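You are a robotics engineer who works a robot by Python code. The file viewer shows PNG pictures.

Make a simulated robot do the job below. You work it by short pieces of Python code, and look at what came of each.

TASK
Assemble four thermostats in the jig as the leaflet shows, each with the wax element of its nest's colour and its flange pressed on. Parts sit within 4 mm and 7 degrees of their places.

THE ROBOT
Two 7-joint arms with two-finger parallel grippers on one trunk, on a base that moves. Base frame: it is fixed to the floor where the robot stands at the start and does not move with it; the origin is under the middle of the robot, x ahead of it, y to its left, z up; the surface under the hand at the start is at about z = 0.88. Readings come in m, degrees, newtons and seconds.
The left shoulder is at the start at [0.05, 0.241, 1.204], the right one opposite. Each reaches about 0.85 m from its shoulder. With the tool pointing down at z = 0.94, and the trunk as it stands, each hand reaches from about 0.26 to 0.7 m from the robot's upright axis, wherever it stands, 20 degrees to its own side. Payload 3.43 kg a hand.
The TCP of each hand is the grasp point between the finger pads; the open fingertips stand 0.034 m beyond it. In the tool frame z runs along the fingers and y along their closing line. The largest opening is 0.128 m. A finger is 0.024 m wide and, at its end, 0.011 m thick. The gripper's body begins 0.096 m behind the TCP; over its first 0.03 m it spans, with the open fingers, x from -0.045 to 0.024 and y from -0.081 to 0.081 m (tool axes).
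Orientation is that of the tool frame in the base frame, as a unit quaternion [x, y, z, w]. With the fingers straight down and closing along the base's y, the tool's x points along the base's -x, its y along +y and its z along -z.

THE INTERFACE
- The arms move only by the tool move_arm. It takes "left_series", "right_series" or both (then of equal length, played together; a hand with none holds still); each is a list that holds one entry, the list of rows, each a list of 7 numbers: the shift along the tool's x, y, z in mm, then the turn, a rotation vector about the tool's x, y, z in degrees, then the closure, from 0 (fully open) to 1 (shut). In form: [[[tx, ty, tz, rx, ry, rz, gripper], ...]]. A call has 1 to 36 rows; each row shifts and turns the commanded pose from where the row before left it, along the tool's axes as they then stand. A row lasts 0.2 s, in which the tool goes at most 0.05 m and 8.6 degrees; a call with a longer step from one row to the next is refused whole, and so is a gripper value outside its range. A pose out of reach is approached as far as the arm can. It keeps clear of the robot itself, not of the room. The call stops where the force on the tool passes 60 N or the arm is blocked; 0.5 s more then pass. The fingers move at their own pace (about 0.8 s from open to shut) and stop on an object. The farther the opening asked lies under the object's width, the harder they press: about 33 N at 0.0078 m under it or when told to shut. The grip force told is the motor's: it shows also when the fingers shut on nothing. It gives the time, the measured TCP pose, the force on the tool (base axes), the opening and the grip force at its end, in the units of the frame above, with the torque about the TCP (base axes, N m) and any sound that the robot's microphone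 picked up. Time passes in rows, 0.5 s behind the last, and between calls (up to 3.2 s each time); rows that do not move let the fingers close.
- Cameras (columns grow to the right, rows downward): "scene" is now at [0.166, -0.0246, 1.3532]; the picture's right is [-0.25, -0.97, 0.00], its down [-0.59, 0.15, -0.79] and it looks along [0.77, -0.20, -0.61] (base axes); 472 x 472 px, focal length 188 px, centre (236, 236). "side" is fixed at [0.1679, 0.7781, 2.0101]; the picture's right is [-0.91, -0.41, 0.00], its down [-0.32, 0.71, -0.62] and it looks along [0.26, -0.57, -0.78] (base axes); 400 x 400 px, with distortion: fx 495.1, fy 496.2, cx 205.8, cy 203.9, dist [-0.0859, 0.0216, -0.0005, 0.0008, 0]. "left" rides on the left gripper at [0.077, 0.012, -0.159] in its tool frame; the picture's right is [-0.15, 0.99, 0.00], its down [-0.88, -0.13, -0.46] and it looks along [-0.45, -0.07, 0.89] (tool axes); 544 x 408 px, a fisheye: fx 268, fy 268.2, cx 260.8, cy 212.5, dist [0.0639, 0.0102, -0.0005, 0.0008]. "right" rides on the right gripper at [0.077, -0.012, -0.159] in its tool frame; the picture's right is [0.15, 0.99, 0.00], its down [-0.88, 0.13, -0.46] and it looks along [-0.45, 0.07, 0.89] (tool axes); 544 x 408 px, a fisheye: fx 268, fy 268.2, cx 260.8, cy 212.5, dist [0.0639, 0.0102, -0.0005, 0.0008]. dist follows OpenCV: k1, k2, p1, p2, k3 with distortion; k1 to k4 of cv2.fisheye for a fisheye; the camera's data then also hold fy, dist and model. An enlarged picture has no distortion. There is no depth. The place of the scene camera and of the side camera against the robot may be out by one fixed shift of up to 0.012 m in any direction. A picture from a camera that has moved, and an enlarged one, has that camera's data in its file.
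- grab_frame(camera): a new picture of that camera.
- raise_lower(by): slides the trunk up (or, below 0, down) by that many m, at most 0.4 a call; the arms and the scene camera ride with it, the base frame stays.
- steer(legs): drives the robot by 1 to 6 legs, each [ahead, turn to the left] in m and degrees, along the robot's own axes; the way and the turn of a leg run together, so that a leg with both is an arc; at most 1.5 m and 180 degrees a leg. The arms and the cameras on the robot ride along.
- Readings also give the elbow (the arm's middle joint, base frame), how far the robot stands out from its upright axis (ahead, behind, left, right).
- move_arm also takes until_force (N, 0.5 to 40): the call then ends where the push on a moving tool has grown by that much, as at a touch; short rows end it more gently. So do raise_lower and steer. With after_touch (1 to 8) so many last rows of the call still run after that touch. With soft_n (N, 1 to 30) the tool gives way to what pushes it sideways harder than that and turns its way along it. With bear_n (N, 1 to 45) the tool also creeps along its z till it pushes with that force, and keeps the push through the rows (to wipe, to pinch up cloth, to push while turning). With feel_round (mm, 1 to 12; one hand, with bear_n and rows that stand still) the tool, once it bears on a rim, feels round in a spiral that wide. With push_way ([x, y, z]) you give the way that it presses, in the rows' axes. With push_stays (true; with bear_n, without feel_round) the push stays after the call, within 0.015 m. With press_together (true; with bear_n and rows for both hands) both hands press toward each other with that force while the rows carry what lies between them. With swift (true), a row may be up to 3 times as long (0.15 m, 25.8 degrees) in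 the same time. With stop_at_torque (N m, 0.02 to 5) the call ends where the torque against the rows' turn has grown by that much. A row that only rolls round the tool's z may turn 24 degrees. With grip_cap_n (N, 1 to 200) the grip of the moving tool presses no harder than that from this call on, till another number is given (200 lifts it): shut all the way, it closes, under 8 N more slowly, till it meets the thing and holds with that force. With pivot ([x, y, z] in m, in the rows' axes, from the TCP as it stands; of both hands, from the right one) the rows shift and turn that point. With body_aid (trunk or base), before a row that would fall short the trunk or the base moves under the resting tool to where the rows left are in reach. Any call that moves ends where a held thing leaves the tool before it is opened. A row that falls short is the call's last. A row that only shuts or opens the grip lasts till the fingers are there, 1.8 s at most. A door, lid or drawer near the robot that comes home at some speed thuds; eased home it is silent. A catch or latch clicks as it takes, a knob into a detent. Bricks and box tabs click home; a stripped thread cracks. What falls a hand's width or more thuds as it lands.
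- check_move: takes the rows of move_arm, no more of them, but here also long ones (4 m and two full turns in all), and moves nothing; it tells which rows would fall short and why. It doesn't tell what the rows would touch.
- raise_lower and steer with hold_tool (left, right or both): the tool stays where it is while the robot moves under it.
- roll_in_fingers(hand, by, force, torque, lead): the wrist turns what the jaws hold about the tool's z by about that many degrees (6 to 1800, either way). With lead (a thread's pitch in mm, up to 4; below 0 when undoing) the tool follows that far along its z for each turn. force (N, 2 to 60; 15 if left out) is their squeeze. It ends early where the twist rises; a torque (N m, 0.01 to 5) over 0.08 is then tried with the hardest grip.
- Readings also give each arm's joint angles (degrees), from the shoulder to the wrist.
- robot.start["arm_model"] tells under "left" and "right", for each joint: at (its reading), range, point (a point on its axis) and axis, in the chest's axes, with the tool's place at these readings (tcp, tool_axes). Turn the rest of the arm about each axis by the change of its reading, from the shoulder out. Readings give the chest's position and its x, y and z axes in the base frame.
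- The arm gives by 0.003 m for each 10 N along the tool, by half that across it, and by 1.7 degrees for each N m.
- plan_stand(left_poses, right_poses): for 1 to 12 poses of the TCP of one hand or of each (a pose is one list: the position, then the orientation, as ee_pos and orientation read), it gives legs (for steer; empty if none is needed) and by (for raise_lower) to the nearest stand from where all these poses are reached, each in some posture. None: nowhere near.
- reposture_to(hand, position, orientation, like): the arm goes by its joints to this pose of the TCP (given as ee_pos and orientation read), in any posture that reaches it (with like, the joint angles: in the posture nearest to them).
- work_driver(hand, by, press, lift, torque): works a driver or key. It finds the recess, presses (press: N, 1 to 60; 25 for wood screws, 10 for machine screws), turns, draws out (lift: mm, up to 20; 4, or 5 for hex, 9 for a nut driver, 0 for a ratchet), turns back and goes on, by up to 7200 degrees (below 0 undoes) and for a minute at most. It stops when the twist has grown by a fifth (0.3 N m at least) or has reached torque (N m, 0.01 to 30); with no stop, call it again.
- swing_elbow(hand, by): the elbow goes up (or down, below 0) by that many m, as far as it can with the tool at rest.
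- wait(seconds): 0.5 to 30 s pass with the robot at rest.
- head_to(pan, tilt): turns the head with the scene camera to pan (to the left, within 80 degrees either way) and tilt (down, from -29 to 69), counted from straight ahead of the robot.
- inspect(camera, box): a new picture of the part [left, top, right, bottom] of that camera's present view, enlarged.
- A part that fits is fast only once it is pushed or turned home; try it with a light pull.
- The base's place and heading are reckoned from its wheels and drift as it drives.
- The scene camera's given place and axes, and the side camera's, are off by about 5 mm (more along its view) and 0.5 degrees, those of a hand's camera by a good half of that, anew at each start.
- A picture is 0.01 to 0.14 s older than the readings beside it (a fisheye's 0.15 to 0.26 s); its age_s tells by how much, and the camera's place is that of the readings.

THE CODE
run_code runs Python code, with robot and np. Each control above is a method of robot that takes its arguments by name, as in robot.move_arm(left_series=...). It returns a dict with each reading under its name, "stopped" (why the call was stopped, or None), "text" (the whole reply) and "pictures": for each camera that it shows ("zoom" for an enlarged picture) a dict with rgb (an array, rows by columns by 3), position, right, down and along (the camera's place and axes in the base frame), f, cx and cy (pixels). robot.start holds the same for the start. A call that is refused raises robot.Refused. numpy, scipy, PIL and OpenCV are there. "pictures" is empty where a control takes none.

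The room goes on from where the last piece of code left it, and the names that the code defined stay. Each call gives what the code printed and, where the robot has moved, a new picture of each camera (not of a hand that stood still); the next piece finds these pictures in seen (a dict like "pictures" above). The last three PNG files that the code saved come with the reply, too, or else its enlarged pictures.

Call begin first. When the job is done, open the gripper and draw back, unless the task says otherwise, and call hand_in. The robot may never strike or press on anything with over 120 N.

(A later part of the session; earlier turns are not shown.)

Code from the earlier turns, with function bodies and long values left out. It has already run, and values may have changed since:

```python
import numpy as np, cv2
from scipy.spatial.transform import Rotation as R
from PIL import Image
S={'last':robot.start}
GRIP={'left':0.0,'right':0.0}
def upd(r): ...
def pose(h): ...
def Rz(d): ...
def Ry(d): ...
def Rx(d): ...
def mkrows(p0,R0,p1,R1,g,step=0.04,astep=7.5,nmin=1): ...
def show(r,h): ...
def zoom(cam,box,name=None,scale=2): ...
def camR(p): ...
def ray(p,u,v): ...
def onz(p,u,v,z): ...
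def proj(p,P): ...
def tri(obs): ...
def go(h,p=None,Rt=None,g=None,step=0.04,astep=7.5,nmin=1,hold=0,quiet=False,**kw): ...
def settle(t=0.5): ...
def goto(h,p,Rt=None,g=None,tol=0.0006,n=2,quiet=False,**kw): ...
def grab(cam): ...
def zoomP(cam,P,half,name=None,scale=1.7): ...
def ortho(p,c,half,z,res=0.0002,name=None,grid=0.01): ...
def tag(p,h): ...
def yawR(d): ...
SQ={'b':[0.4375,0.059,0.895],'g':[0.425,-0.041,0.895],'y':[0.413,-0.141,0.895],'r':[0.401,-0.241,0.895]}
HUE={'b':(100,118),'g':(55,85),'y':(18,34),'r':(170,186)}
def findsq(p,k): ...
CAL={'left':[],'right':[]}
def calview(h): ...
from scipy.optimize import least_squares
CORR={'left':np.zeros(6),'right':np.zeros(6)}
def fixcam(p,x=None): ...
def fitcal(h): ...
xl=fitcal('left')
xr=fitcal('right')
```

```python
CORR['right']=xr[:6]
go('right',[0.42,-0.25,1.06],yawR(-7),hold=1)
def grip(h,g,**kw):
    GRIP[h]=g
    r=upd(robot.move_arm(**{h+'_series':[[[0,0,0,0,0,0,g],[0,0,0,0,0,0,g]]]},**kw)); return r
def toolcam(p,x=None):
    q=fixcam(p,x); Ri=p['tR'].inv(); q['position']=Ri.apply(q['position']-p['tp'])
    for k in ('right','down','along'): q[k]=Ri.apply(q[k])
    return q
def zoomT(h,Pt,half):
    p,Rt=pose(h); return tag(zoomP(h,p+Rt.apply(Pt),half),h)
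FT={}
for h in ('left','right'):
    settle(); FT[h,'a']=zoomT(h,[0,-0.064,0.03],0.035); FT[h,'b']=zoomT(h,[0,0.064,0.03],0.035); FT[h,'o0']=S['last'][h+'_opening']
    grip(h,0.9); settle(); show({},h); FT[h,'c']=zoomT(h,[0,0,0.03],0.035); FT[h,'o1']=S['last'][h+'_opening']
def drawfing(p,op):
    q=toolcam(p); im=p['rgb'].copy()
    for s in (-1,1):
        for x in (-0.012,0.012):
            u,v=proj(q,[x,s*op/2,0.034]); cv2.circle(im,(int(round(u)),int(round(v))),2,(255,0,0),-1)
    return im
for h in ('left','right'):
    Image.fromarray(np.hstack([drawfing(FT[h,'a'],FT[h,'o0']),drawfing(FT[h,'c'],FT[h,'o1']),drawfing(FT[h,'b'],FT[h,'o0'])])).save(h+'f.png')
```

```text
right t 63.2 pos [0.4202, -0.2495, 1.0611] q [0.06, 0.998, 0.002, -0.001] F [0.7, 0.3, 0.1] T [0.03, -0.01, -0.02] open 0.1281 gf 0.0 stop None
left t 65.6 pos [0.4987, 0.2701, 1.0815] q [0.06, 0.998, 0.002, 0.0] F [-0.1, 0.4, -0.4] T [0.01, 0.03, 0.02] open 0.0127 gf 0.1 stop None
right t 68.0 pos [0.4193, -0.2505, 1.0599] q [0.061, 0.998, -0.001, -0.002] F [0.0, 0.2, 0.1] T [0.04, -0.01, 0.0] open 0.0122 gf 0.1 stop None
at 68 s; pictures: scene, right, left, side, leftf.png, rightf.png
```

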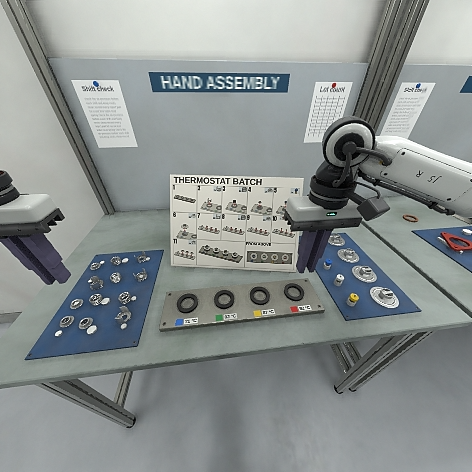

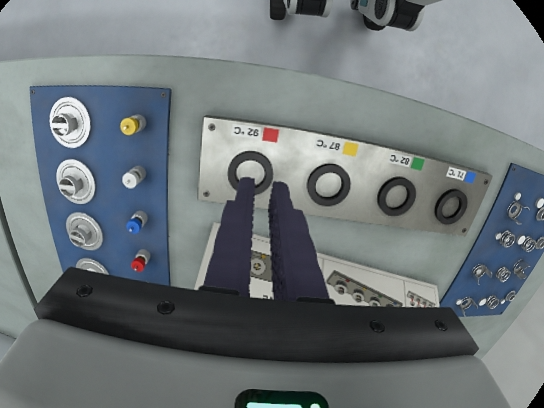

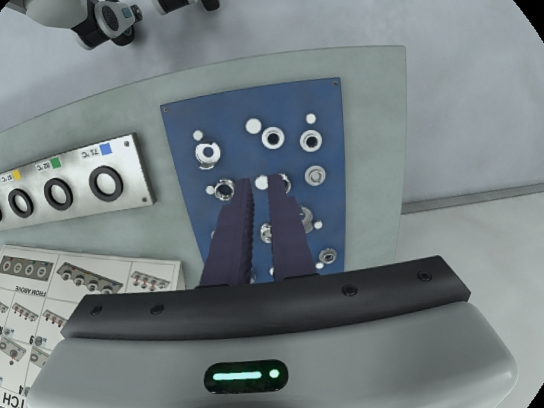

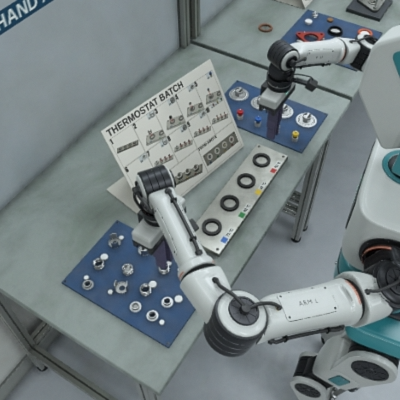

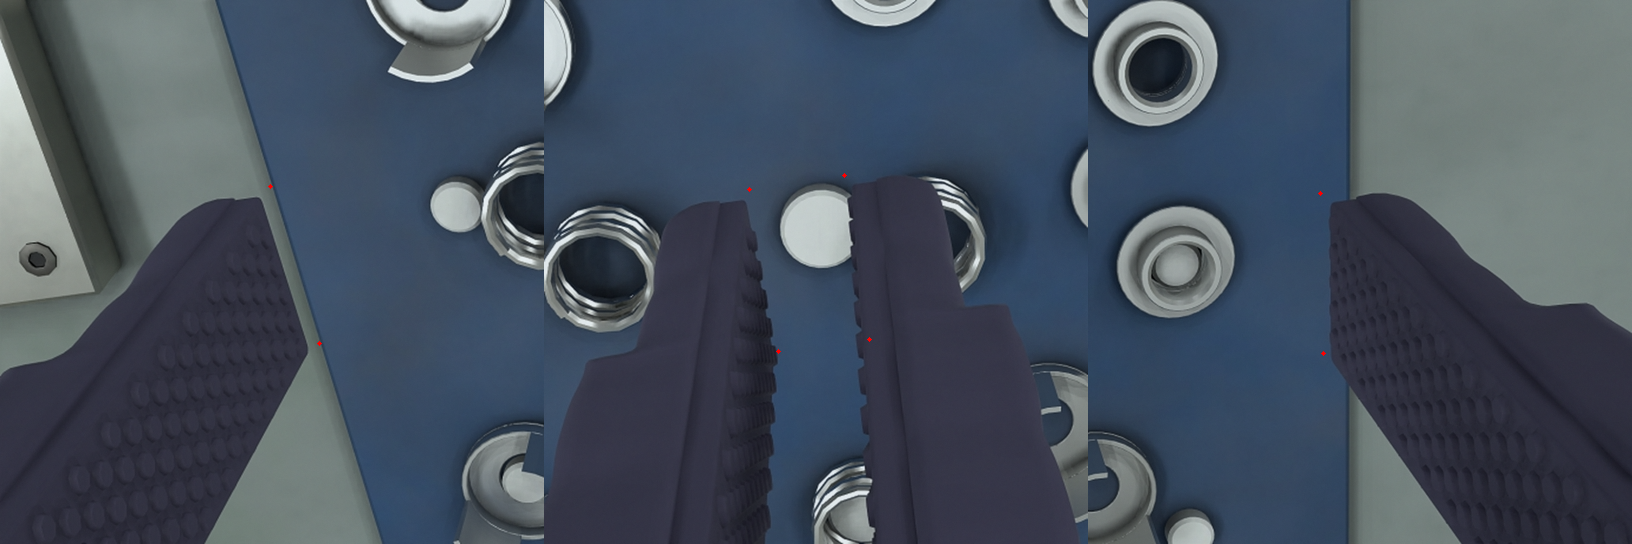

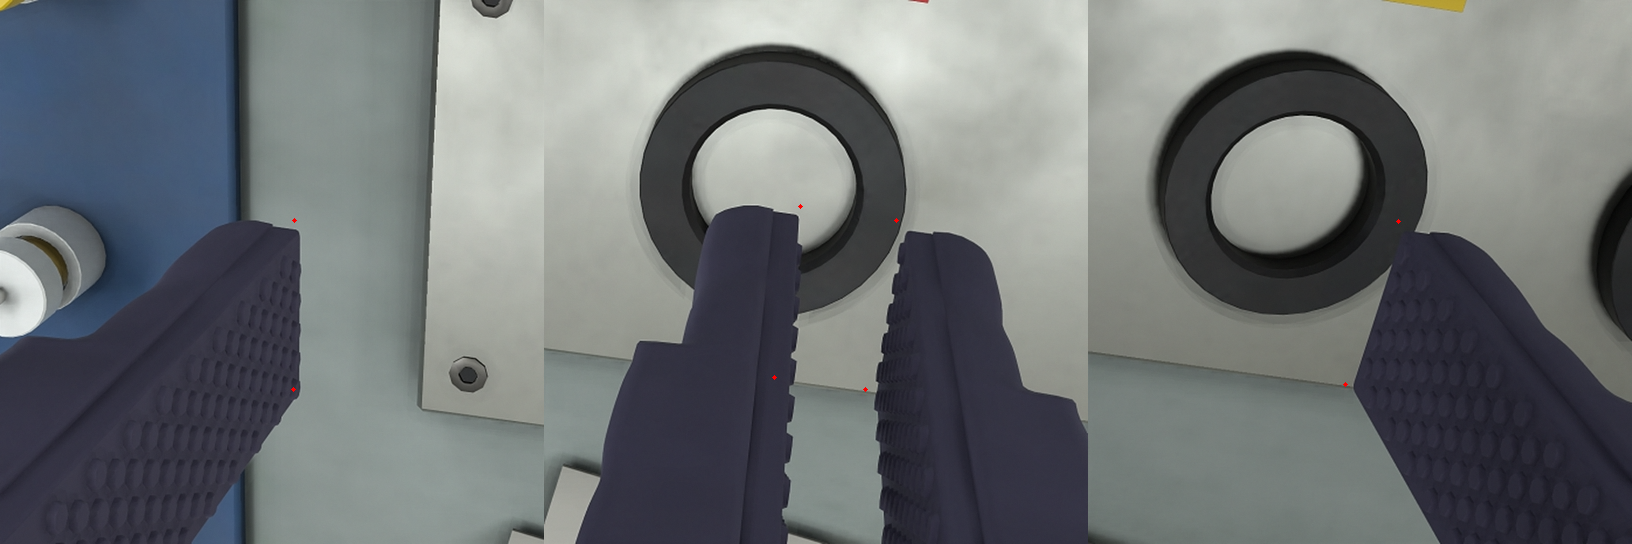

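```python
FO={'left':[('a',-1,'o0',1,(261,198)),('c',-1,'o1',1,(202,201)),('c',1,'o1',1,(309,184)),('b',1,'o0',1,(244,202)),('a',-1,'o0',-1,(308,351)),('b',1,'o0',-1,(243,358))],
'right':[('a',-1,'o0',1,(299,231)),('c',-1,'o1',1,(254,215)),('c',1,'o1',1,(362,232)),('b',1,'o0',1,(318,232)),('a',-1,'o0',-1,(298,397)),('b',1,'o0',-1,(266,388))]}
for h in FO:
    def res(x):
        return np.concatenate([proj(toolcam(FT[h,k]),[x[0]+sx*x[4],x[1]+s*(FT[h,o]/2+x[3]),x[2]])-uv for k,s,o,sx,uv in FO[h]])
    s=least_squares(res,[0,0,0.034,0.0005,0.0115],x_scale=1e-3); print(h,(s.x*1000).round(2),s.fun.round(1))
def fitall():
    ks=list(SQ)
    def res(x):
        out=[]
        for i,h in enumerate(('left','right')):
            c=x[6*i:6*i+6]; sq=x[12+9*i:21+9*i]
            for k,z,uv,a in CAL[h]:
                P=np.r_[sq[2*ks.index(k):2*ks.index(k)+2],sq[8]]
                out+=list((onz(fixcam(z,c),*uv,P[2])-P)[:2]*1000)
            for k,s,o,sx,uv in FO[h]:
                out+=list((proj(toolcam(FT[h,k],c),[sx*x[31],s*(FT[h,o]/2+x[30]),0.034])-uv)*0.13*2)
        return np.array(out)
    sq0=np.r_[np.array([SQ[k][:2] for k in ks]).ravel(),0.895]
    s=least_squares(res,np.r_[xl[:6],xr[:6],sq0,sq0,0.0005,0.0115],x_scale=1e-3); x=s.x
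    for i in (0,1): print((x[6*i:6*i+3]*1000).round(2),np.degrees(x[6*i+3:6*i+6]).round(2),x[12+9*i:21+9*i].round(4))
    print(x[30:],s.fun.std()); return x
xa=fitall()
```

```text
left [-0.28  0.1  31.64  0.77 11.58] [ 0.2  0.2 -1.8 -0.4 -1.5  1.1 -0.6 -0.4  1.6 -0.5  2.3 -0. ]
right [-1.63  1.06 35.37  0.86 11.83] [-0.6 -0.4  1.4  1.2  1.7 -0.4 -1.2 -0.3 -0.6 -2.6 -0.8  2.4]
[ 1.64  2.01 -0.39] [ 0.2  -0.06  0.23] [ 0.4362  0.0588  0.4237 -0.0398  0.4111 -0.1385  0.3985 -0.2377  0.897 ]
[ 1.33 -4.05 10.21] [-0.23  0.07 -0.16] [ 0.436   0.0574  0.4239 -0.0417  0.4117 -0.1408  0.3996 -0.2395  0.8945]
[0.00065685 0.01163537] 0.48546842254252354
at 68 s; pictures: none, as the robot has not moved
```

```python
CORR['left']=xa[:6]; CORR['right']=xa[6:12]
grip('right',0); grip('left',0)
def look(h,P,half,name=None,scale=1.7): 
    return fixcam(tag(zoomP(h,P,half,name,scale),h))
go('left',[0.64,0.26,1.07],yawR(-7),hold=1); settle()
M1=look('left',[0.575,0.265,0.885],0.15)
ortho(M1,[0.58,0.265],(0.145,0.115),0.886,res=0.00025,name='a',grid=0.02)
```

```text
left t 73.1 pos [0.6389, 0.2581, 1.0708] q [0.06, 0.998, 0.0, 0.0] F [-0.3, 0.1, -0.3] T [-0.01, -0.02, -0.03] open 0.1275 gf 0.0 stop None
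at 74 s; pictures: scene, right, left, side, a.png
```

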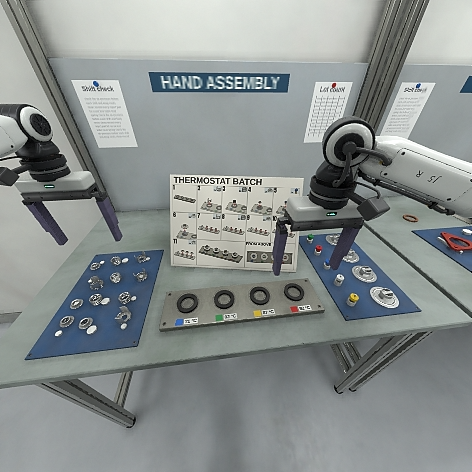

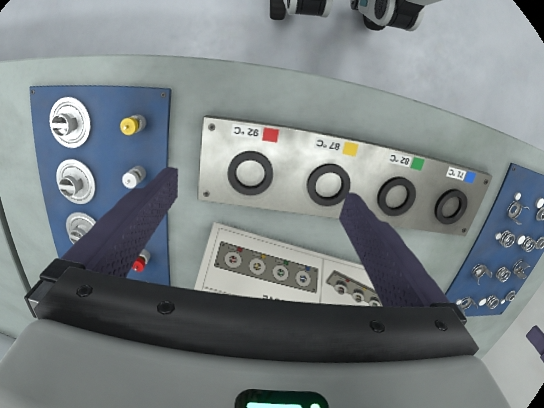

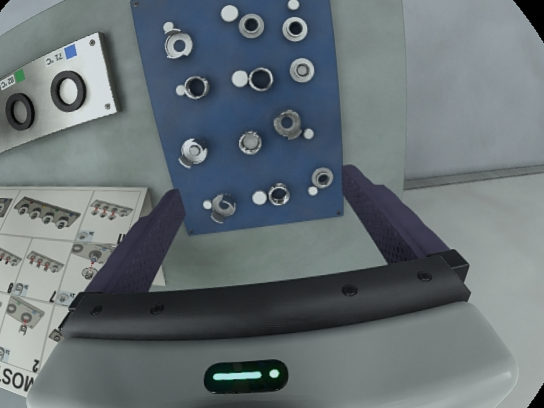

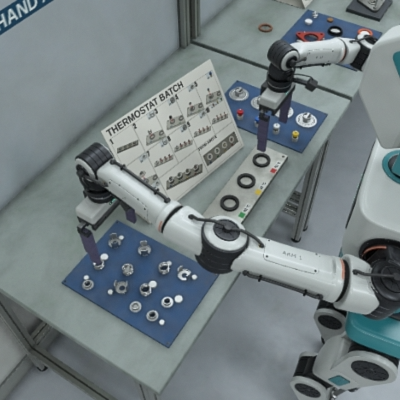

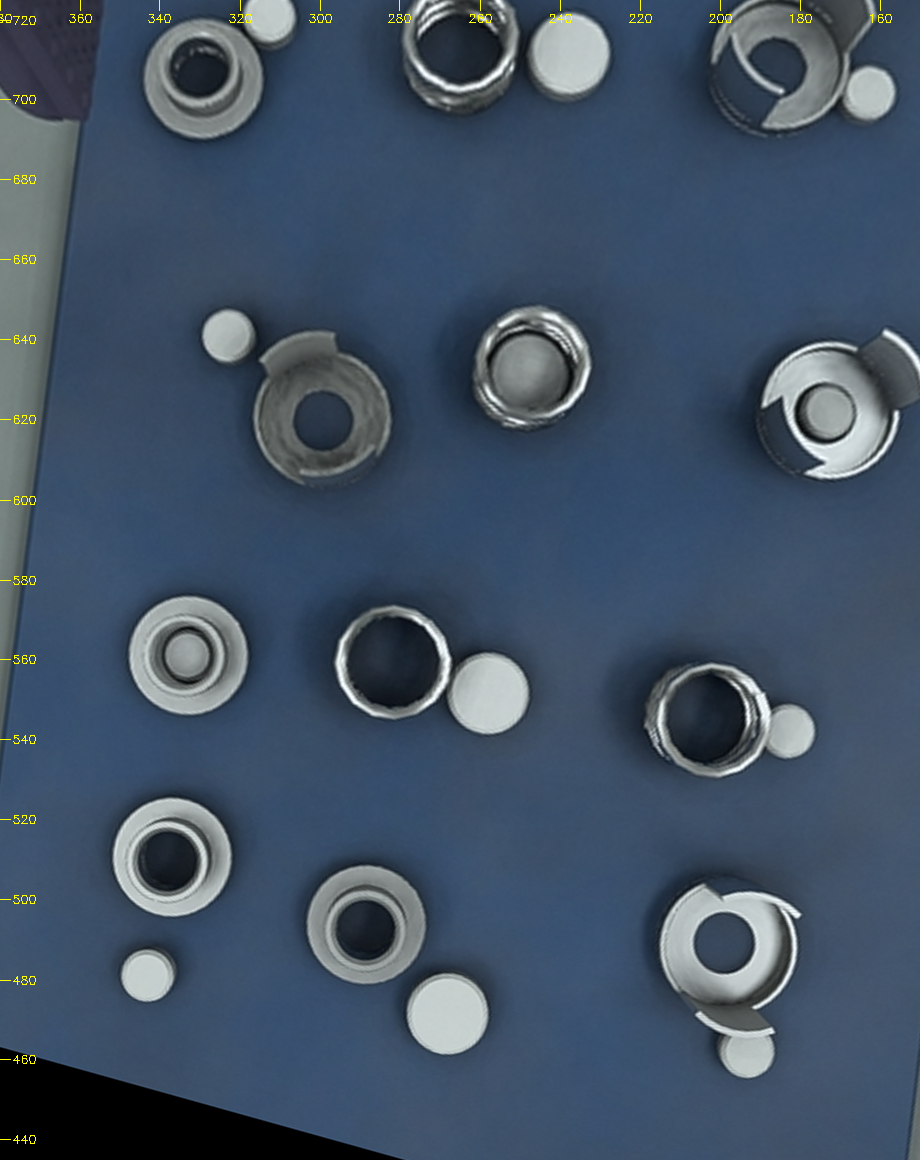

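```python
PARTS={'F1':[0.489,0.199],'F2':[0.620,0.299],'F3':[0.622,0.173],'F4':[0.708,0.186],'S1':[0.545,0.204],'S2':[0.559,0.282],'S3':[0.632,0.247],'S4':[0.710,0.265],'D1':[0.493,0.288],'D2':[0.511,0.337],'D3':[0.561,0.333],'D4':[0.705,0.329]}
go('left',[0.58,0.24,1.0],yawR(-7),hold=1); settle()
V1={k:look('left',[*PARTS[k],0.893],0.035) for k in ('F1','S1','S2','D1','D2','D3')}
go('left',[0.43,0.25,0.99],Ry(-38)*yawR(0),hold=1); settle()
V2={k:look('left',[*PARTS[k],0.893],0.035) for k in ('F1','S1','S2','D1','D2','D3')}
def tile(ims,name,cols=3,scale=1):
    ims=[cv2.resize(i,(int(544*scale),int(544*scale)),interpolation=cv2.INTER_CUBIC) if i.shape[0]==i.shape[1] else i for i in ims]
    while len(ims)%cols: ims.append(np.zeros_like(ims[0]))
    Image.fromarray(np.vstack([np.hstack(ims[i:i+cols]) for i in range(0,len(ims),cols)])).save(name+'.png')
tile([V1[k]['rgb'] for k in ('F1','S2','D1')]+[V2[k]['rgb'] for k in ('F1','S2','D1')],'a')
```

```text
left t 74.8 pos [0.5807, 0.2405, 0.999] q [0.06, 0.998, 0.0, 0.001] F [0.3, 0.4, 0.2] T [-0.02, 0.02, -0.01] open 0.1275 gf 0.1 stop None
left t 77.0 pos [0.4308, 0.251, 0.9904] q [0.003, 0.945, -0.001, 0.327] F [-1.0, -0.4, -0.5] T [0.02, -0.01, -0.02] open 0.1275 gf 0.2 stop None
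at 77 s; pictures: scene, left, side, a.png
```

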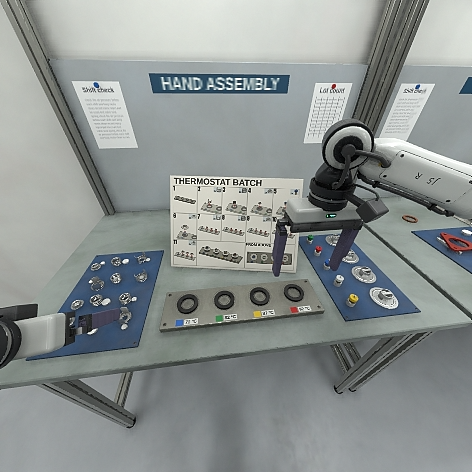

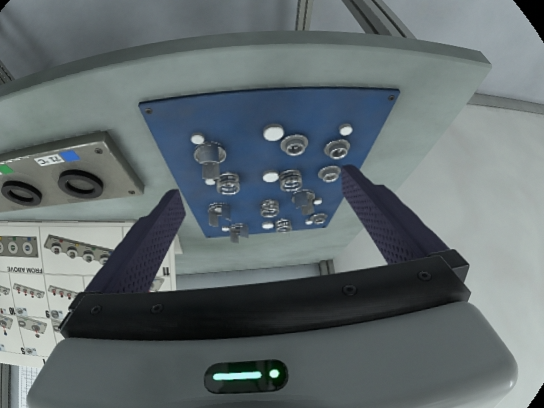

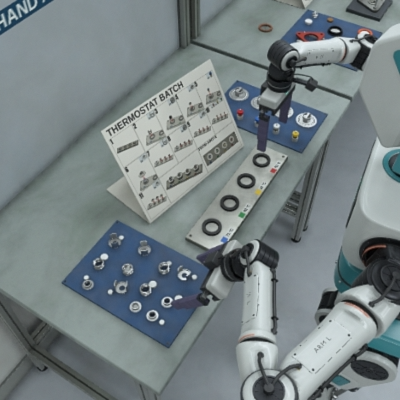

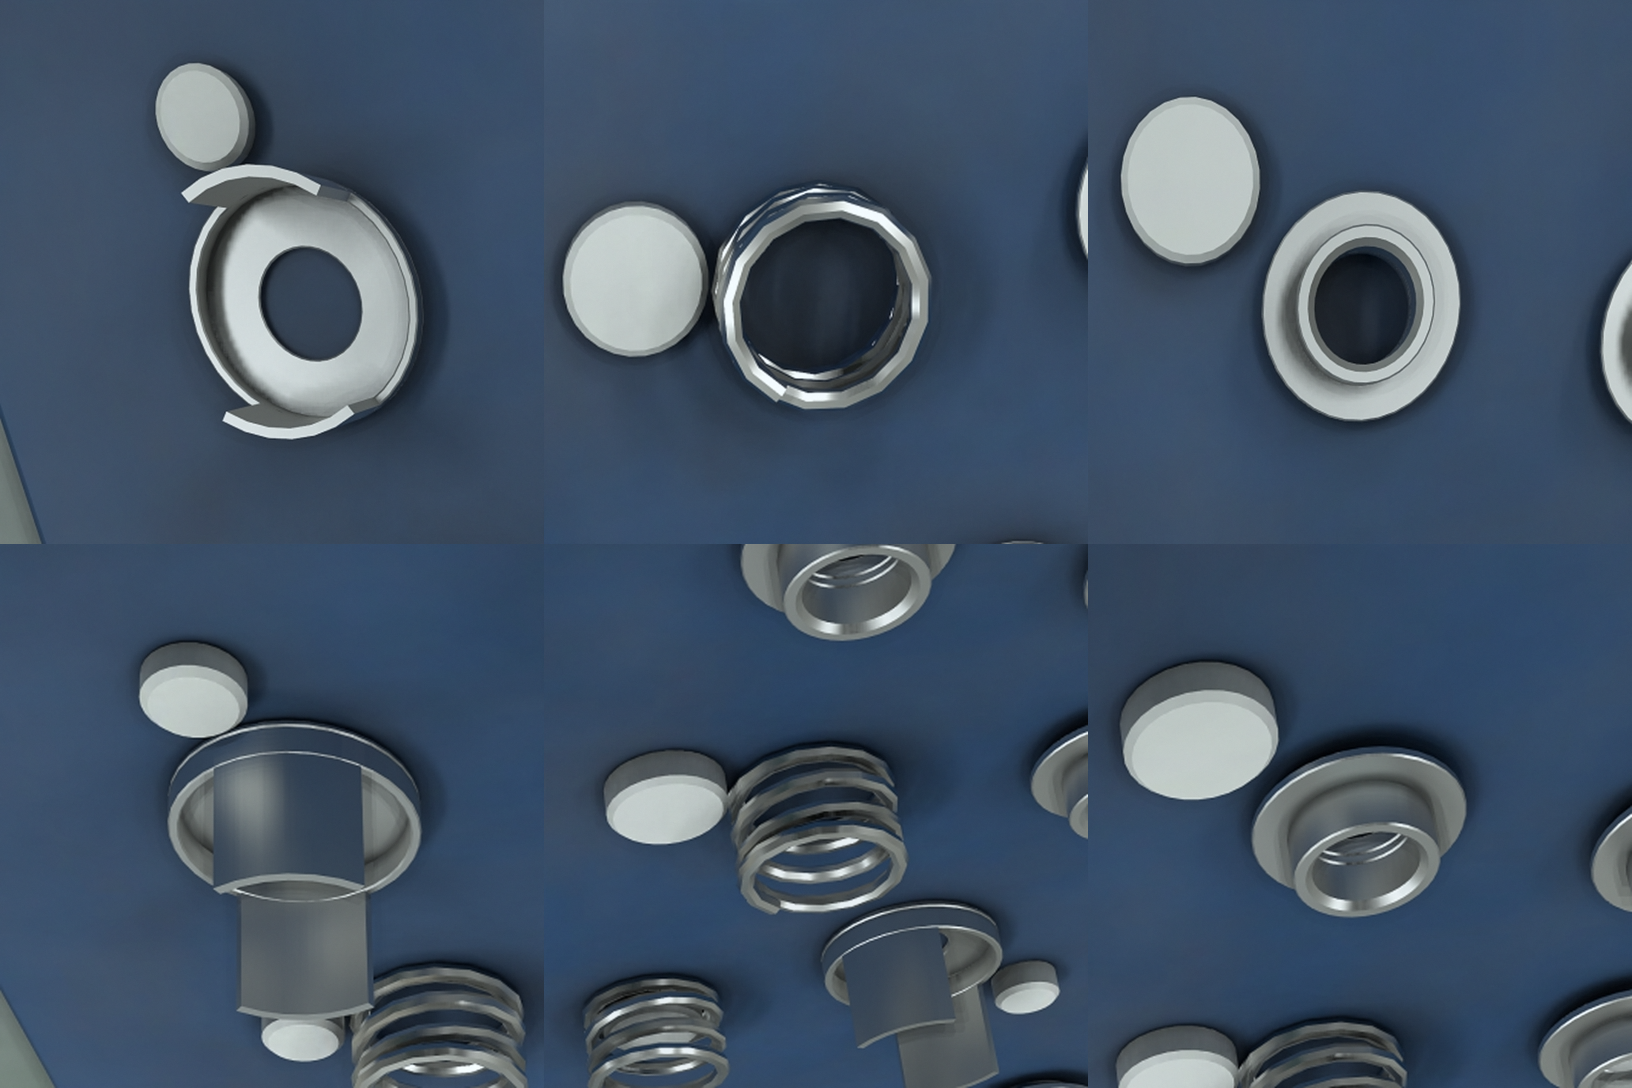

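```python
def fitcircle(obs,z=None,r=None,c=None,z0=0.89):
    pts=[(p,u,v) for p,l in obs for u,v in l]
    P0=np.array([onz(p,u,v,z0 if z is None else z) for p,u,v in pts]); m=P0.mean(0)
    def un(x): return (x[:2] if c is None else np.array(c)),(x[2] if z is None else z),(x[3] if r is None else r)
    def res(x):
        cc,zz,rr=un(x)
        return np.array([np.linalg.norm(onz(p,u,v,zz)[:2]-cc)-rr for p,u,v in pts])*1000
    s=least_squares(res,[m[0],m[1],z0,np.linalg.norm(P0-m,axis=1).mean()],x_scale=1e-3)
    cc,zz,rr=un(s.x); return np.round(np.r_[cc,zz,rr]*1000,2),np.round(np.abs(s.fun).max(),2)
f=fitcircle([(V1['F1'],[(182,193),(250,165),(320,185),(223,419),(290,439),(354,413)]),(V2['F1'],[(213,345),(295,329),(363,342),(237,468),(305,473),(374,464)])]);print('armtop',f)
cF=f[0][:2]/1000
print('rim',fitcircle([(V1['F1'],[(190,285),(417,310)]),(V2['F1'],[(168,284),(290,208),(421,291),(305,358)])]))
print('bottom',fitcircle([(V2['F1'],[(290,176)])],c=cF,r=f[0][3]/1000))
print('hole',fitcircle([(V1['F1'],[(260,297),(303,246),(362,310),(318,360)])],z=0.886))
print('armcorners',[ (onz(V1['F1'],u,v,f[0][2]/1000)[:2]*1000-f[0][:2]).round(1) for u,v in [(182,193),(320,185),(223,419),(354,413)]])
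print('arm inner',fitcircle([(V1['F1'],[(187,201),(252,176),(316,195),(228,412),(289,427),(350,405)])],z=f[0][2]/1000))
s=fitcircle([(V1['S2'],[(180,300),(285,203),(387,295),(275,409)]),(V2['S2'],[(196,330),(285,286),(364,313),(275,368)])]);print('spring top',s)
print('spring bottom',fitcircle([(V2['S2'],[(275,197)])],c=s[0][:2]/1000,r=s[0][3]/1000))
print('spring inner',fitcircle([(V1['S2'],[(197,300),(285,220),(369,295),(275,391)])],z=s[0][2]/1000))
print('plate',fitcircle([(V1['D1'],[(175,315),(278,192),(372,298),(268,421)]),(V2['D1'],[(164,292),(280,207),(378,265)])]))
d=fitcircle([(V1['D1'],[(210,308),(279,225),(347,300),(273,383)]),(V2['D1'],[(206,331),(282,278),(353,317),(275,373)])]);print('hub',d)
print('hubhole',fitcircle([(V1['D1'],[(221,308),(278,238),(336,300),(274,371)])],z=d[0][2]/1000))
g=fitcircle([(V1['D1'],[(40,176),(101,103),(165,180),(103,254)]),(V2['D1'],[(36,209),(118,158),(184,199),(104,255)])]);print('peg',g)
print('peg bottom',fitcircle([(V2['D1'],[(118,117)])],c=g[0][:2]/1000,r=g[0][3]/1000+0.0009))
```

```text
armtop (array([489.19, 201.43, 911.33,  16.83]), np.float64(0.66))
rim (array([489.95, 200.97, 891.21,  16.73]), np.float64(0.4))
bottom (array([489.19, 201.43, 887.1 ,  16.83]), np.float64(0.0))
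hole (array([489.04, 201.17, 886.  ,   7.72]), np.float64(0.02))
armcorners [array([-15.7,  -5.8]), array([-11.6,  12.4]), array([ 11.5, -12. ]), array([15.8,  6.3])]
arm inner (array([489.17, 201.61, 911.33,  15.6 ]), np.float64(0.22))
spring top (array([559.36, 283.89, 902.33,  13.4 ]), np.float64(0.66))
spring bottom (array([559.36, 283.89, 886.05,  13.4 ]), np.float64(0.0))
spring inner (array([559.2 , 284.18, 902.33,  11.14]), np.float64(0.21))
plate (array([494.26, 290.46, 890.16,  14.62]), np.float64(0.25))
hub (array([494.24, 290.5 , 898.07,   9.94]), np.float64(0.34))
hubhole (array([494.25, 290.76, 898.07,   8.24]), np.float64(0.01))
peg (array([472.31, 270.13, 892.35,   9.06]), np.float64(0.87))
peg bottom (array([472.31, 270.13, 886.83,   9.96]), np.float64(0.0))
at 77 s; pictures: none, as the robot has not moved
```

```python
go('left',[0.45,0.235,0.97],yawR(-7),g=1.0,hold=2)
goto('left',[0.448,0.235,0.932],yawR(-7))
def touch(h,dz,f=3,step=0.001,**kw):
    p,Rt=pose(h); n=int(np.ceil(abs(dz)/step)); d=Rt.inv().apply([0,0,-dz/n])*1000
    r=upd(robot.move_arm(**{h+'_series':[[[*d,0,0,0,GRIP[h]]]*n]},until_force=f,**kw)); show(r,h); return r
r=touch('left',0.018); print(r['text'][:300]); settle(1); show({},'left')
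go('left',pose('left')[0]+[0,0,0.03],yawR(-7))
```

```text
left t 79.2 pos [0.4514, 0.2353, 0.97] q [0.06, 0.998, -0.003, -0.002] F [0.0, -0.5, -0.6] T [-0.01, -0.03, -0.01] open 0.0 gf 25.6 stop None
left t 82.2 pos [0.4473, 0.2344, 0.9328] q [0.065, 0.998, 0.003, 0.0] F [0.5, 0.1, 0.7] T [-0.04, 0.0, 0.01] open 0.0 gf 25.6 stop None
left t 85.6 pos [0.4488, 0.2342, 0.9203] q [0.065, 0.998, 0.002, 0.0] F [-0.1, 0.1, -0.2] T [0.01, 0.01, 0.0] open 0.0 gf 25.8 stop stopped in row 15 (left hand): the force on the tool changed by as much as was asked; the commanded pose now lies on the row's line, as far along as the tool got
t: 85.6
left_ee_pos: [0.4488, 0.2342, 0.9203]
left_orientation: [0.065, 0.998, 0.002, 0.0]
left_force: [-0.1, 0.1, -0.2]
left_ft_torque: [0.01, 0.01, 0.0]
left_opening: 0.0
left_grasp_force: 25.8
left_joint angles: [99.4, 48.7, -110.5, 105.7, 92.3, -75.7, 48.1]
left_elbow: [0.2667, 0.4624, 1.2338]
r
left t 86.6 pos [0.4488, 0.2342, 0.9204] q [0.065, 0.998, 0.002, 0.0] F [-0.2, -0.2, 0.1] T [-0.01, -0.01, -0.03] open 0.0 gf 25.9 stop None
left t 87.3 pos [0.4476, 0.2337, 0.9494] q [0.06, 0.998, 0.001, 0.0] F [0.4, 0.6, -0.6] T [-0.01, 0.02, 0.01] open 0.0 gf 25.4 stop None
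at 87 s; pictures: scene, left, side
```

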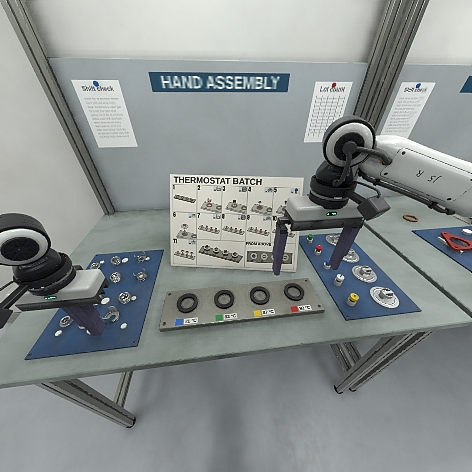

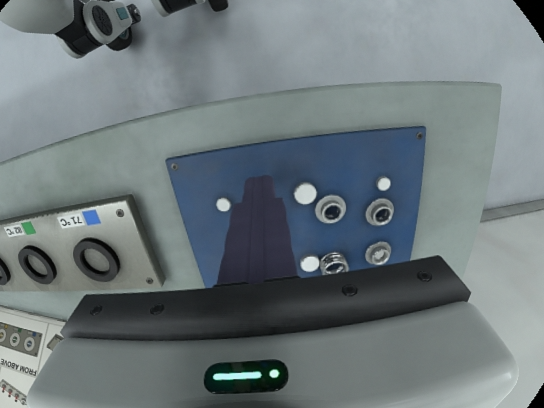

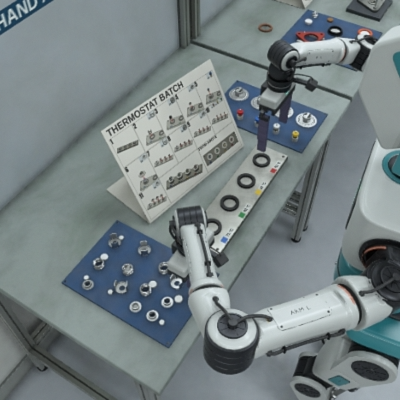

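```python
NEST={'b':[0.485,0.036],'g':[0.4727,-0.0632],'y':[0.4604,-0.1625],'r':[0.448,-0.2617]}
go('left',[0.47,0.2,1.0],yawR(-7),g=0)
go('left',[0.55,0.02,0.99],yawR(-7),hold=1); settle()
N1={k:look('left',[*NEST[k],0.90],0.04) for k in 'bg'}
go('left',[0.44,0.0,0.99],Ry(-25)*yawR(-7),hold=1); settle()
N2={k:look('left',[*NEST[k],0.90],0.04) for k in 'bg'}
def gam(im,g=0.55): return (255*(im/255.)**g).astype(np.uint8)
tile([gam(N1['b']['rgb']),gam(N2['b']['rgb'])],'a',2,1.5)
```

```text
left t 88.6 pos [0.4696, 0.1998, 1.0009] q [0.061, 0.998, 0.0, 0.002] F [0.6, 0.2, -0.1] T [-0.02, 0.0, -0.04] open 0.1276 gf 0.0 stop None
left t 90.2 pos [0.5511, 0.0223, 0.9885] q [0.06, 0.998, 0.0, 0.0] F [0.4, 0.0, 0.3] T [0.0, -0.03, 0.03] open 0.1276 gf 0.1 stop None
left t 92.0 pos [0.4395, -0.0003, 0.9913] q [0.058, 0.975, 0.012, 0.215] F [0.3, 0.7, 0.3] T [0.01, 0.0, -0.01] open 0.1276 gf 0.1 stop None
at 92 s; pictures: scene, left, side, a.png
```

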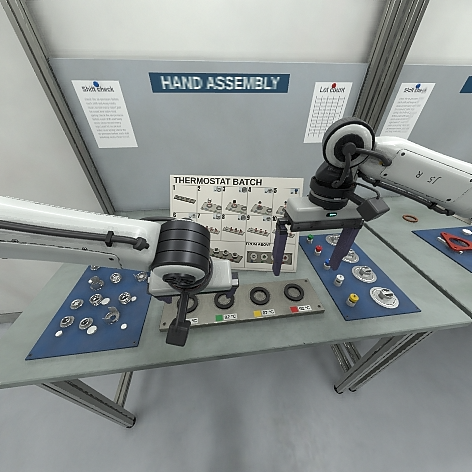

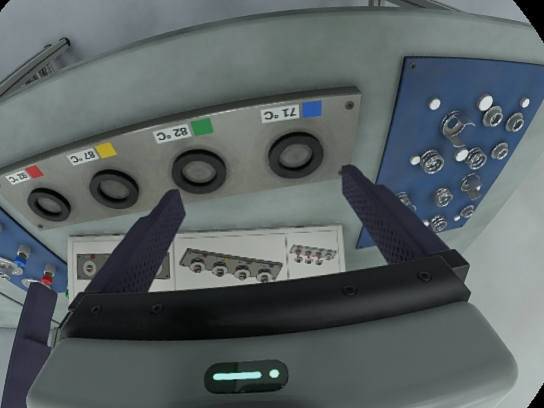

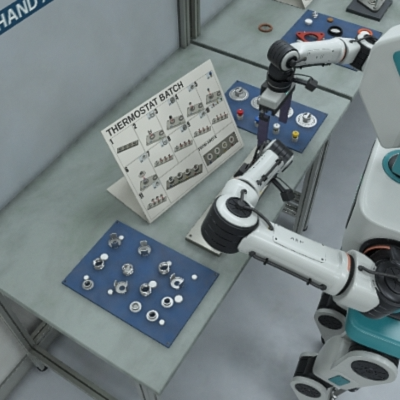

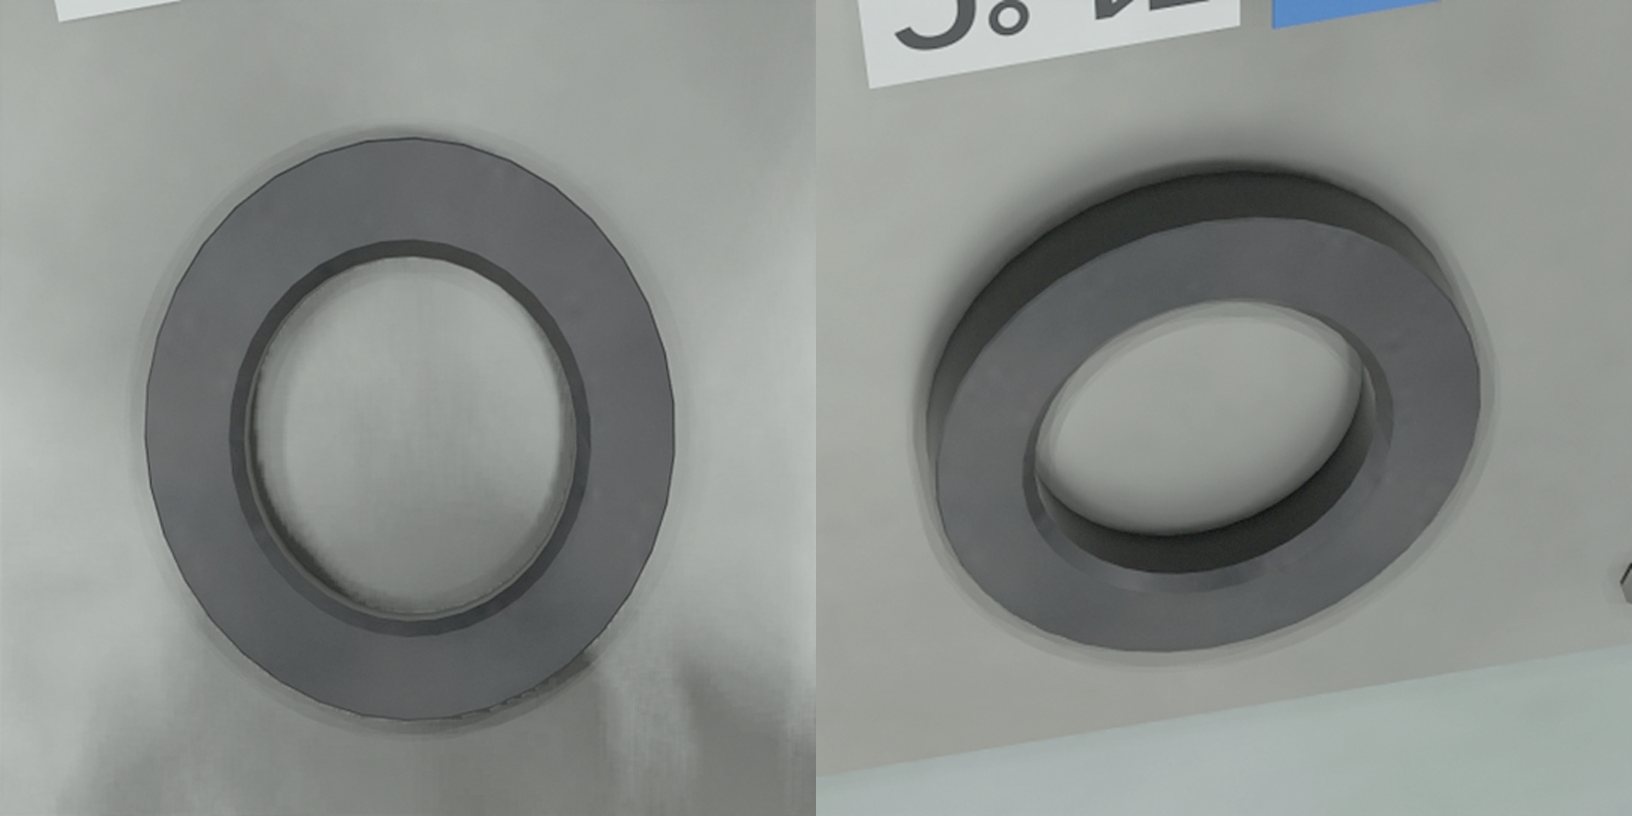

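```python
sc_=lambda l,s=1.5:[((u+.5)/s-.5,(v+.5)/s-.5) for u,v in l]
n=fitcircle([(N1['b'],sc_([(146,425),(410,138),(675,420),(410,719)])),(N2['b'],sc_([(120,480),(440,217),(664,390),(345,652)]))]);print(n)
print('bottom',fitcircle([(N2['b'],sc_([(420,170)]))],c=n[0][:2]/1000,r=n[0][3]/1000))
print('chamfer',fitcircle([(N1['b'],sc_([(229,435),(410,239),(591,435),(410,636)]))],z=n[0][2]/1000))
print('bore',fitcircle([(N1['b'],sc_([(245,435),(410,256),(575,435),(410,620)]))],z=n[0][2]/1000-0.0015))
from scipy.ndimage import map_coordinates, gaussian_filter1d, gaussian_filter
def chan(p,mode):
    im=p['rgb'].astype(float)
    if mode=='gray': g=im.mean(2)
    elif mode=='notblue': g=im[...,0]*2-im[...,2]
    elif mode=='chroma': g=im.max(2)-im.min(2)
    return gaussian_filter(g,0.7)
def snap(p,c,z,r,sign=-1,win=0.003,ang=None,mode='gray',free_r=False,draw=None,tol=0.0003):
    """circle of radius r at height z; sign: -1 bright inside, +1 bright outside, 0 either"""
    g=chan(p,mode); c=np.array(c[:2],float)
    a=np.radians(np.arange(0,360,3.) if ang is None else np.array(ang,float)); U=np.stack([np.cos(a),np.sin(a)],1)
    def samp(cc,rr):
        P=cc[...,None,:]+rr*U; uv=proj(p,np.concatenate([P,np.full(P.shape[:-1]+(1,),z)],-1))
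        return map_coordinates(g,[uv[...,1],uv[...,0]],order=1,mode='nearest')
    o=np.arange(-win,win+1e-9,0.0002); C=c+np.stack(np.meshgrid(o,o,indexing='ij'),-1)
    d=samp(C,r+0.0003)-samp(C,r-0.0003); d=np.abs(d) if sign==0 else d*sign
    sco=np.tanh(d/25).mean(-1); i=np.unravel_index(sco.argmax(),sco.shape); c=C[i]
    rs=r+np.arange(-0.0008,0.00081,0.00005)
    prof=np.array([samp(c,x) for x in rs]); d=gaussian_filter1d(prof,2,axis=0,order=1); d=np.abs(d) if sign==0 else d*sign
    j=d.argmax(0); ok=(j>1)&(j<len(rs)-2)&(d.max(0)>0.6)
    E=c+rs[j][ok,None]*U[ok]
    s=least_squares(lambda x:np.r_[(np.linalg.norm(E-x[:2],axis=1)-x[2])*1000,(x[2]-r)*1000*(0.1 if free_r else 4)],[*c,r],loss='cauchy',f_scale=0.12,x_scale=1e-3)
    inl=(np.abs(s.fun[:-1])<tol*1000).sum()/len(a)
    if draw is not None: drawc(draw,p,s.x[:2],z,s.x[2])
    return s.x[:2],s.x[2],inl
def drawc(im,p,c,z,r,col=(255,0,0),n=48):
    a=np.linspace(0,2*np.pi,n,endpoint=False); uv=proj(p,np.stack([c[0]+r*np.cos(a),c[1]+r*np.sin(a),np.full(n,z)],1))
    for u,v in uv: cv2.circle(im,(int(round(u*8)),int(round(v*8))),8,col,-1,cv2.LINE_AA,3)
    return im
def towards(p,c,half=80,away=False):
    d=np.array(p['position'][:2])-np.array(c[:2]); a=np.degrees(np.arctan2(d[1],d[0]))+(180 if away else 0)
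    return a+np.arange(-half,half+1,3.)
print(snap(N1['b'],n[0][:2]/1000,n[0][2]/1000,n[0][3]/1000,+1,free_r=True))
print(snap(N1['g'],NEST['g'],n[0][2]/1000,n[0][3]/1000,+1,ang=towards(N1['g'],NEST['g'],90,True)))
```

```text
(array([483.94,  36.73, 903.44,  27.84]), np.float64(0.32))
bottom (array([483.94,  36.73, 895.87,  27.84]), np.float64(0.0))
chamfer (array([483.91,  36.98, 903.44,  19.03]), np.float64(0.01))
bore (array([483.9 ,  36.95, 901.94,  17.5 ]), np.float64(0.04))
(array([0.48390515, 0.0369342 ]), np.float64(0.027902357907211614), np.float64(0.975))
(array([ 0.47133026, -0.06239681]), np.float64(0.027915657007581883), np.float64(1.0))
at 92 s; pictures: none, as the robot has not moved
```

```python
import time
JY=-7.15
ZT=0.034
def gop(w): return float(np.clip(1-w/0.128,0,1))
def err(h,p,Rt):
    pc,Rc=pose(h); return (pc-np.array(p))*1000,np.degrees((Rc*Rt.inv()).as_rotvec())
def servo(h,p,Rt,tol=0.35,ztol=0.6,atol=0.35,n=6,gain=0.8,verbose=False):
    p=np.array(p,float)
    for i in range(n+1):
        e,a=err(h,p,Rt)
        if verbose: print('  ',e.round(2),a.round(2))
        if (np.hypot(*e[:2])<tol and abs(e[2])<ztol and np.linalg.norm(a)<atol) or i==n: break
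        if np.linalg.norm(e)>10: print('servo far off',e); break
        pc,Rc=pose(h)
        r=go(h,pc-e/1000*gain,R.from_rotvec(-np.radians(a)*(gain if np.linalg.norm(a)>atol*0.7 else 0))*Rc,hold=1,quiet=True)
        if r['stopped']: print('servo stop',r['stopped']); break
    return e.round(2),a.round(2)
t0=time.time()
go('left',[0.47,0.12,1.0],yawR(-30),g=gop(0.052))
F1yaw=-102.7
go('left',[0.4892,0.2014,0.965],yawR(F1yaw),hold=1)
print(servo('left',[0.4892,0.2014,0.965],yawR(F1yaw),verbose=True))
print(S['last']['left_joint angles'],time.time()-t0)
p=look('left',[0.4892,0.2014,0.90],0.035)
im=p['rgb'].copy(); drawc(im,p,[0.4892,0.2014],0.9113,0.0169); drawc(im,p,[0.4892,0.2014],0.8912,0.0169,(0,255,0))
tile([im,ortho(p,[0.4892,0.2014],0.0272,0.9113,res=0.0001)],'a',2,1.4)
```

```text
left t 93.9 pos [0.4698, 0.1191, 1.0022] q [0.26, 0.966, 0.0, -0.001] F [-1.0, -0.1, 0.6] T [0.01, -0.01, 0.04] open 0.0517 gf 0.2 stop None
left t 96.3 pos [0.4892, 0.2013, 0.9648] q [0.783, 0.622, 0.002, 0.0] F [0.7, 0.3, -1.4] T [-0.03, 0.01, 0.0] open 0.0517 gf 0.1 stop None
   [ 0.  -0.1 -0.2] [ 0.14 -0.18 -0.37]
   [-0.1 -0.1 -0.2] [ 0.23 -0.11  0.27]
   [ 0.   0.2 -0.1] [-0.32  0.04  0.2 ]
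   [-0.1 -0.1 -0.2] [ 0.23 -0.11 -0.37]
   [ 0.   0.2 -0.1] [-0.32  0.04  0.2 ]
   [-0.1 -0.1 -0.2] [ 0.23 -0.11  0.2 ]
(array([-0.1, -0.1, -0.2]), array([ 0.23, -0.11,  0.2 ]))
[100.6, 40.2, -105.2, 95.1, 97.2, -81.1, -49.3] 2.6211071014404297
at 99 s; pictures: scene, left, side, a.png
```

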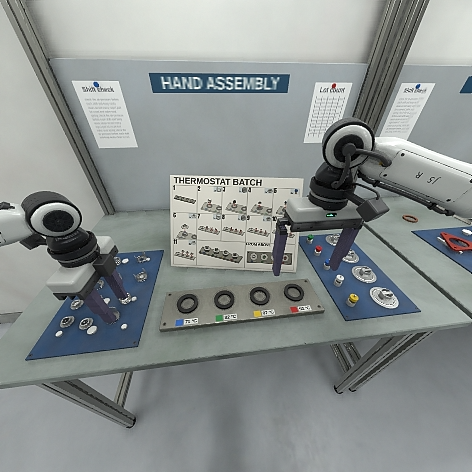

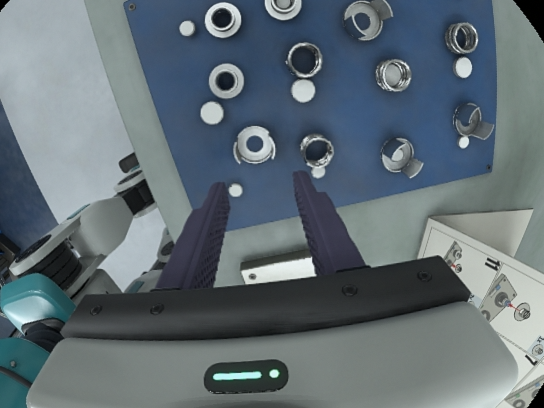

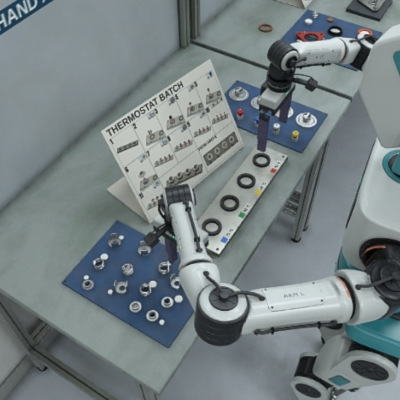

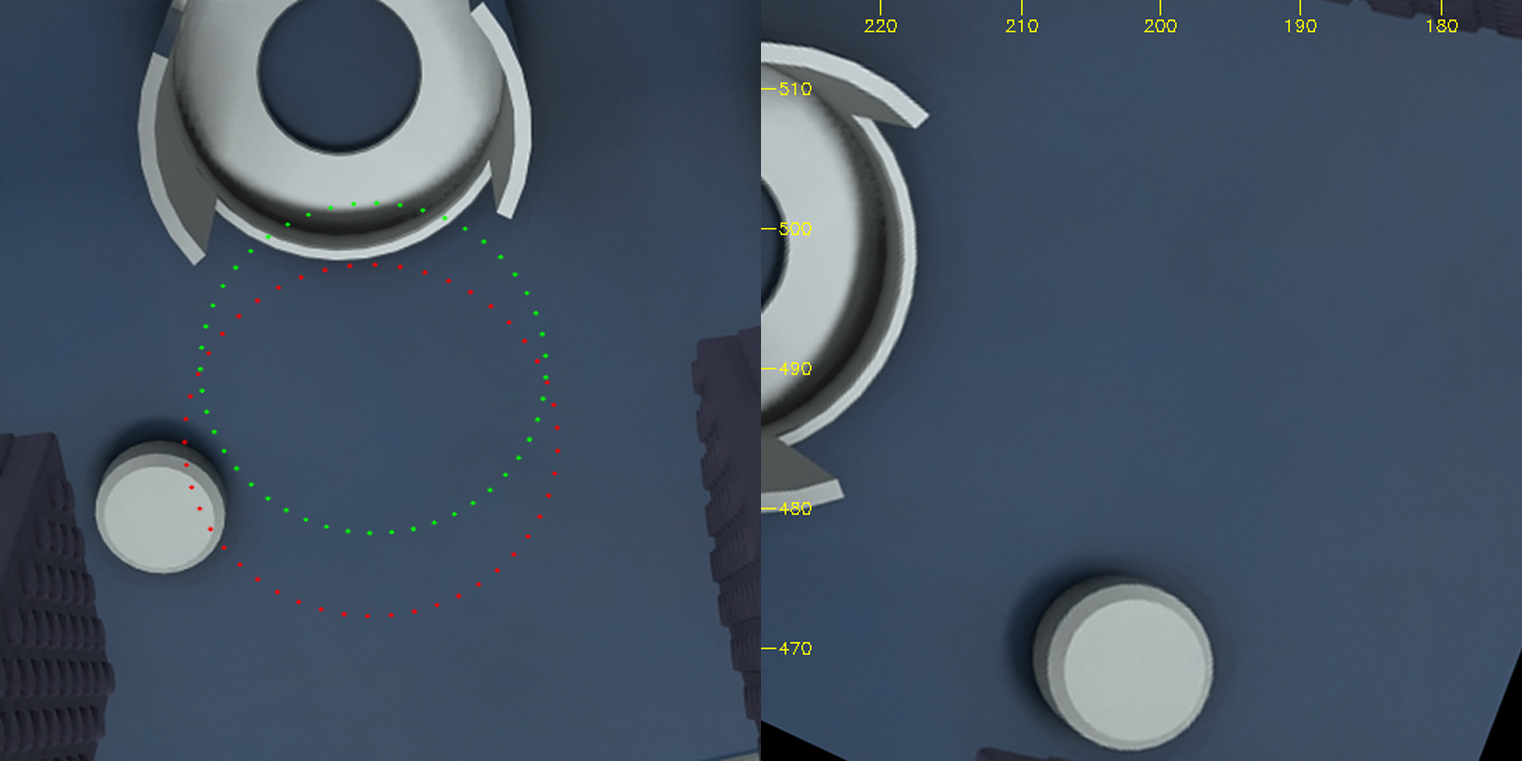

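```python
full=fixcam(tag(grab('left'),'left'))
o1=ortho(M1,[0.59,0.265],(0.145,0.115),0.888,res=0.0004,grid=0.02)
o2=ortho(full,[0.59,0.265],(0.145,0.115),0.888,res=0.0004,grid=0.02)
Image.fromarray(np.hstack([o1,o2])).save('b.png')
FZ=0.9113; FR=0.0169
def findframe(p,c,phi,win=0.004,z=FZ,draw=True,dphi=25):
    """match the two bright arm-top arcs"""
    g=chan(p,'gray'); best=None
    def score(C,ph):
        a=np.radians(np.r_[ph+np.linspace(-32,32,17),ph+180+np.linspace(-32,32,17)]); U=np.stack([np.cos(a),np.sin(a)],1)
        def sm(rr,U=U):
            P=C[...,None,:]+rr*U; uv=proj(p,np.concatenate([P,np.full(P.shape[:-1]+(1,),z)],-1))
            return map_coordinates(g,[uv[...,1],uv[...,0]],order=1,mode='nearest')
        s=np.tanh((sm(FR-0.00035)-sm(FR+0.00035))/50).mean(-1)+0.5*np.tanh((sm(FR-0.00095)-sm(FR-0.00165))/50).mean(-1)
        e=np.array([-1,1,-1,1.]); b=ph+np.array([0,0,180,180])
        ai=np.radians(b+e*32.5); ao=np.radians(b+e*35.5)
        s2=np.tanh((sm(FR-0.00065,np.stack([np.cos(ai),np.sin(ai)],1))-sm(FR-0.00065,np.stack([np.cos(ao),np.sin(ao)],1)))/50).mean(-1)
        return s+0.5*s2
    c=np.array(c[:2],float)
    for w,st,dp,ps in [(win,0.0003,dphi,2.),(0.0005,0.00005,3,0.25)]:
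        o=np.arange(-w,w+1e-9,st); C=c+np.stack(np.meshgrid(o,o,indexing='ij'),-1); best=(-9,)
        for ph in np.arange(phi-dp,phi+dp+.01,ps):
            s=score(C,ph); i=np.unravel_index(s.argmax(),s.shape)
            if s[i]>best[0]: best=(s[i],C[i],ph)
        c,phi=best[1],best[2]
    im=p['rgb'].copy()
    for ph in (phi,phi+180):
        a=np.radians(ph+np.linspace(-34,34,9)); 
        for u,v in proj(p,np.stack([c[0]+FR*np.cos(a),c[1]+FR*np.sin(a),np.full(9,z)],1)): cv2.circle(im,(int(round(u*8)),int(round(v*8))),10,(255,0,0),-1,cv2.LINE_AA,3)
    drawc(im,p,c,z-0.0201,FR,(0,255,0))
    return c,phi,round(best[0],2),im
p=look('left',[0.496,0.229,0.90],0.035)
c,phi,s,im=findframe(p,[0.496,0.229],-13); print(c,phi,s); Image.fromarray(im).save('a.png')
```

```text
[0.49655 0.22875] -12.5 1.88
at 99 s; pictures: b.png, a.png
```

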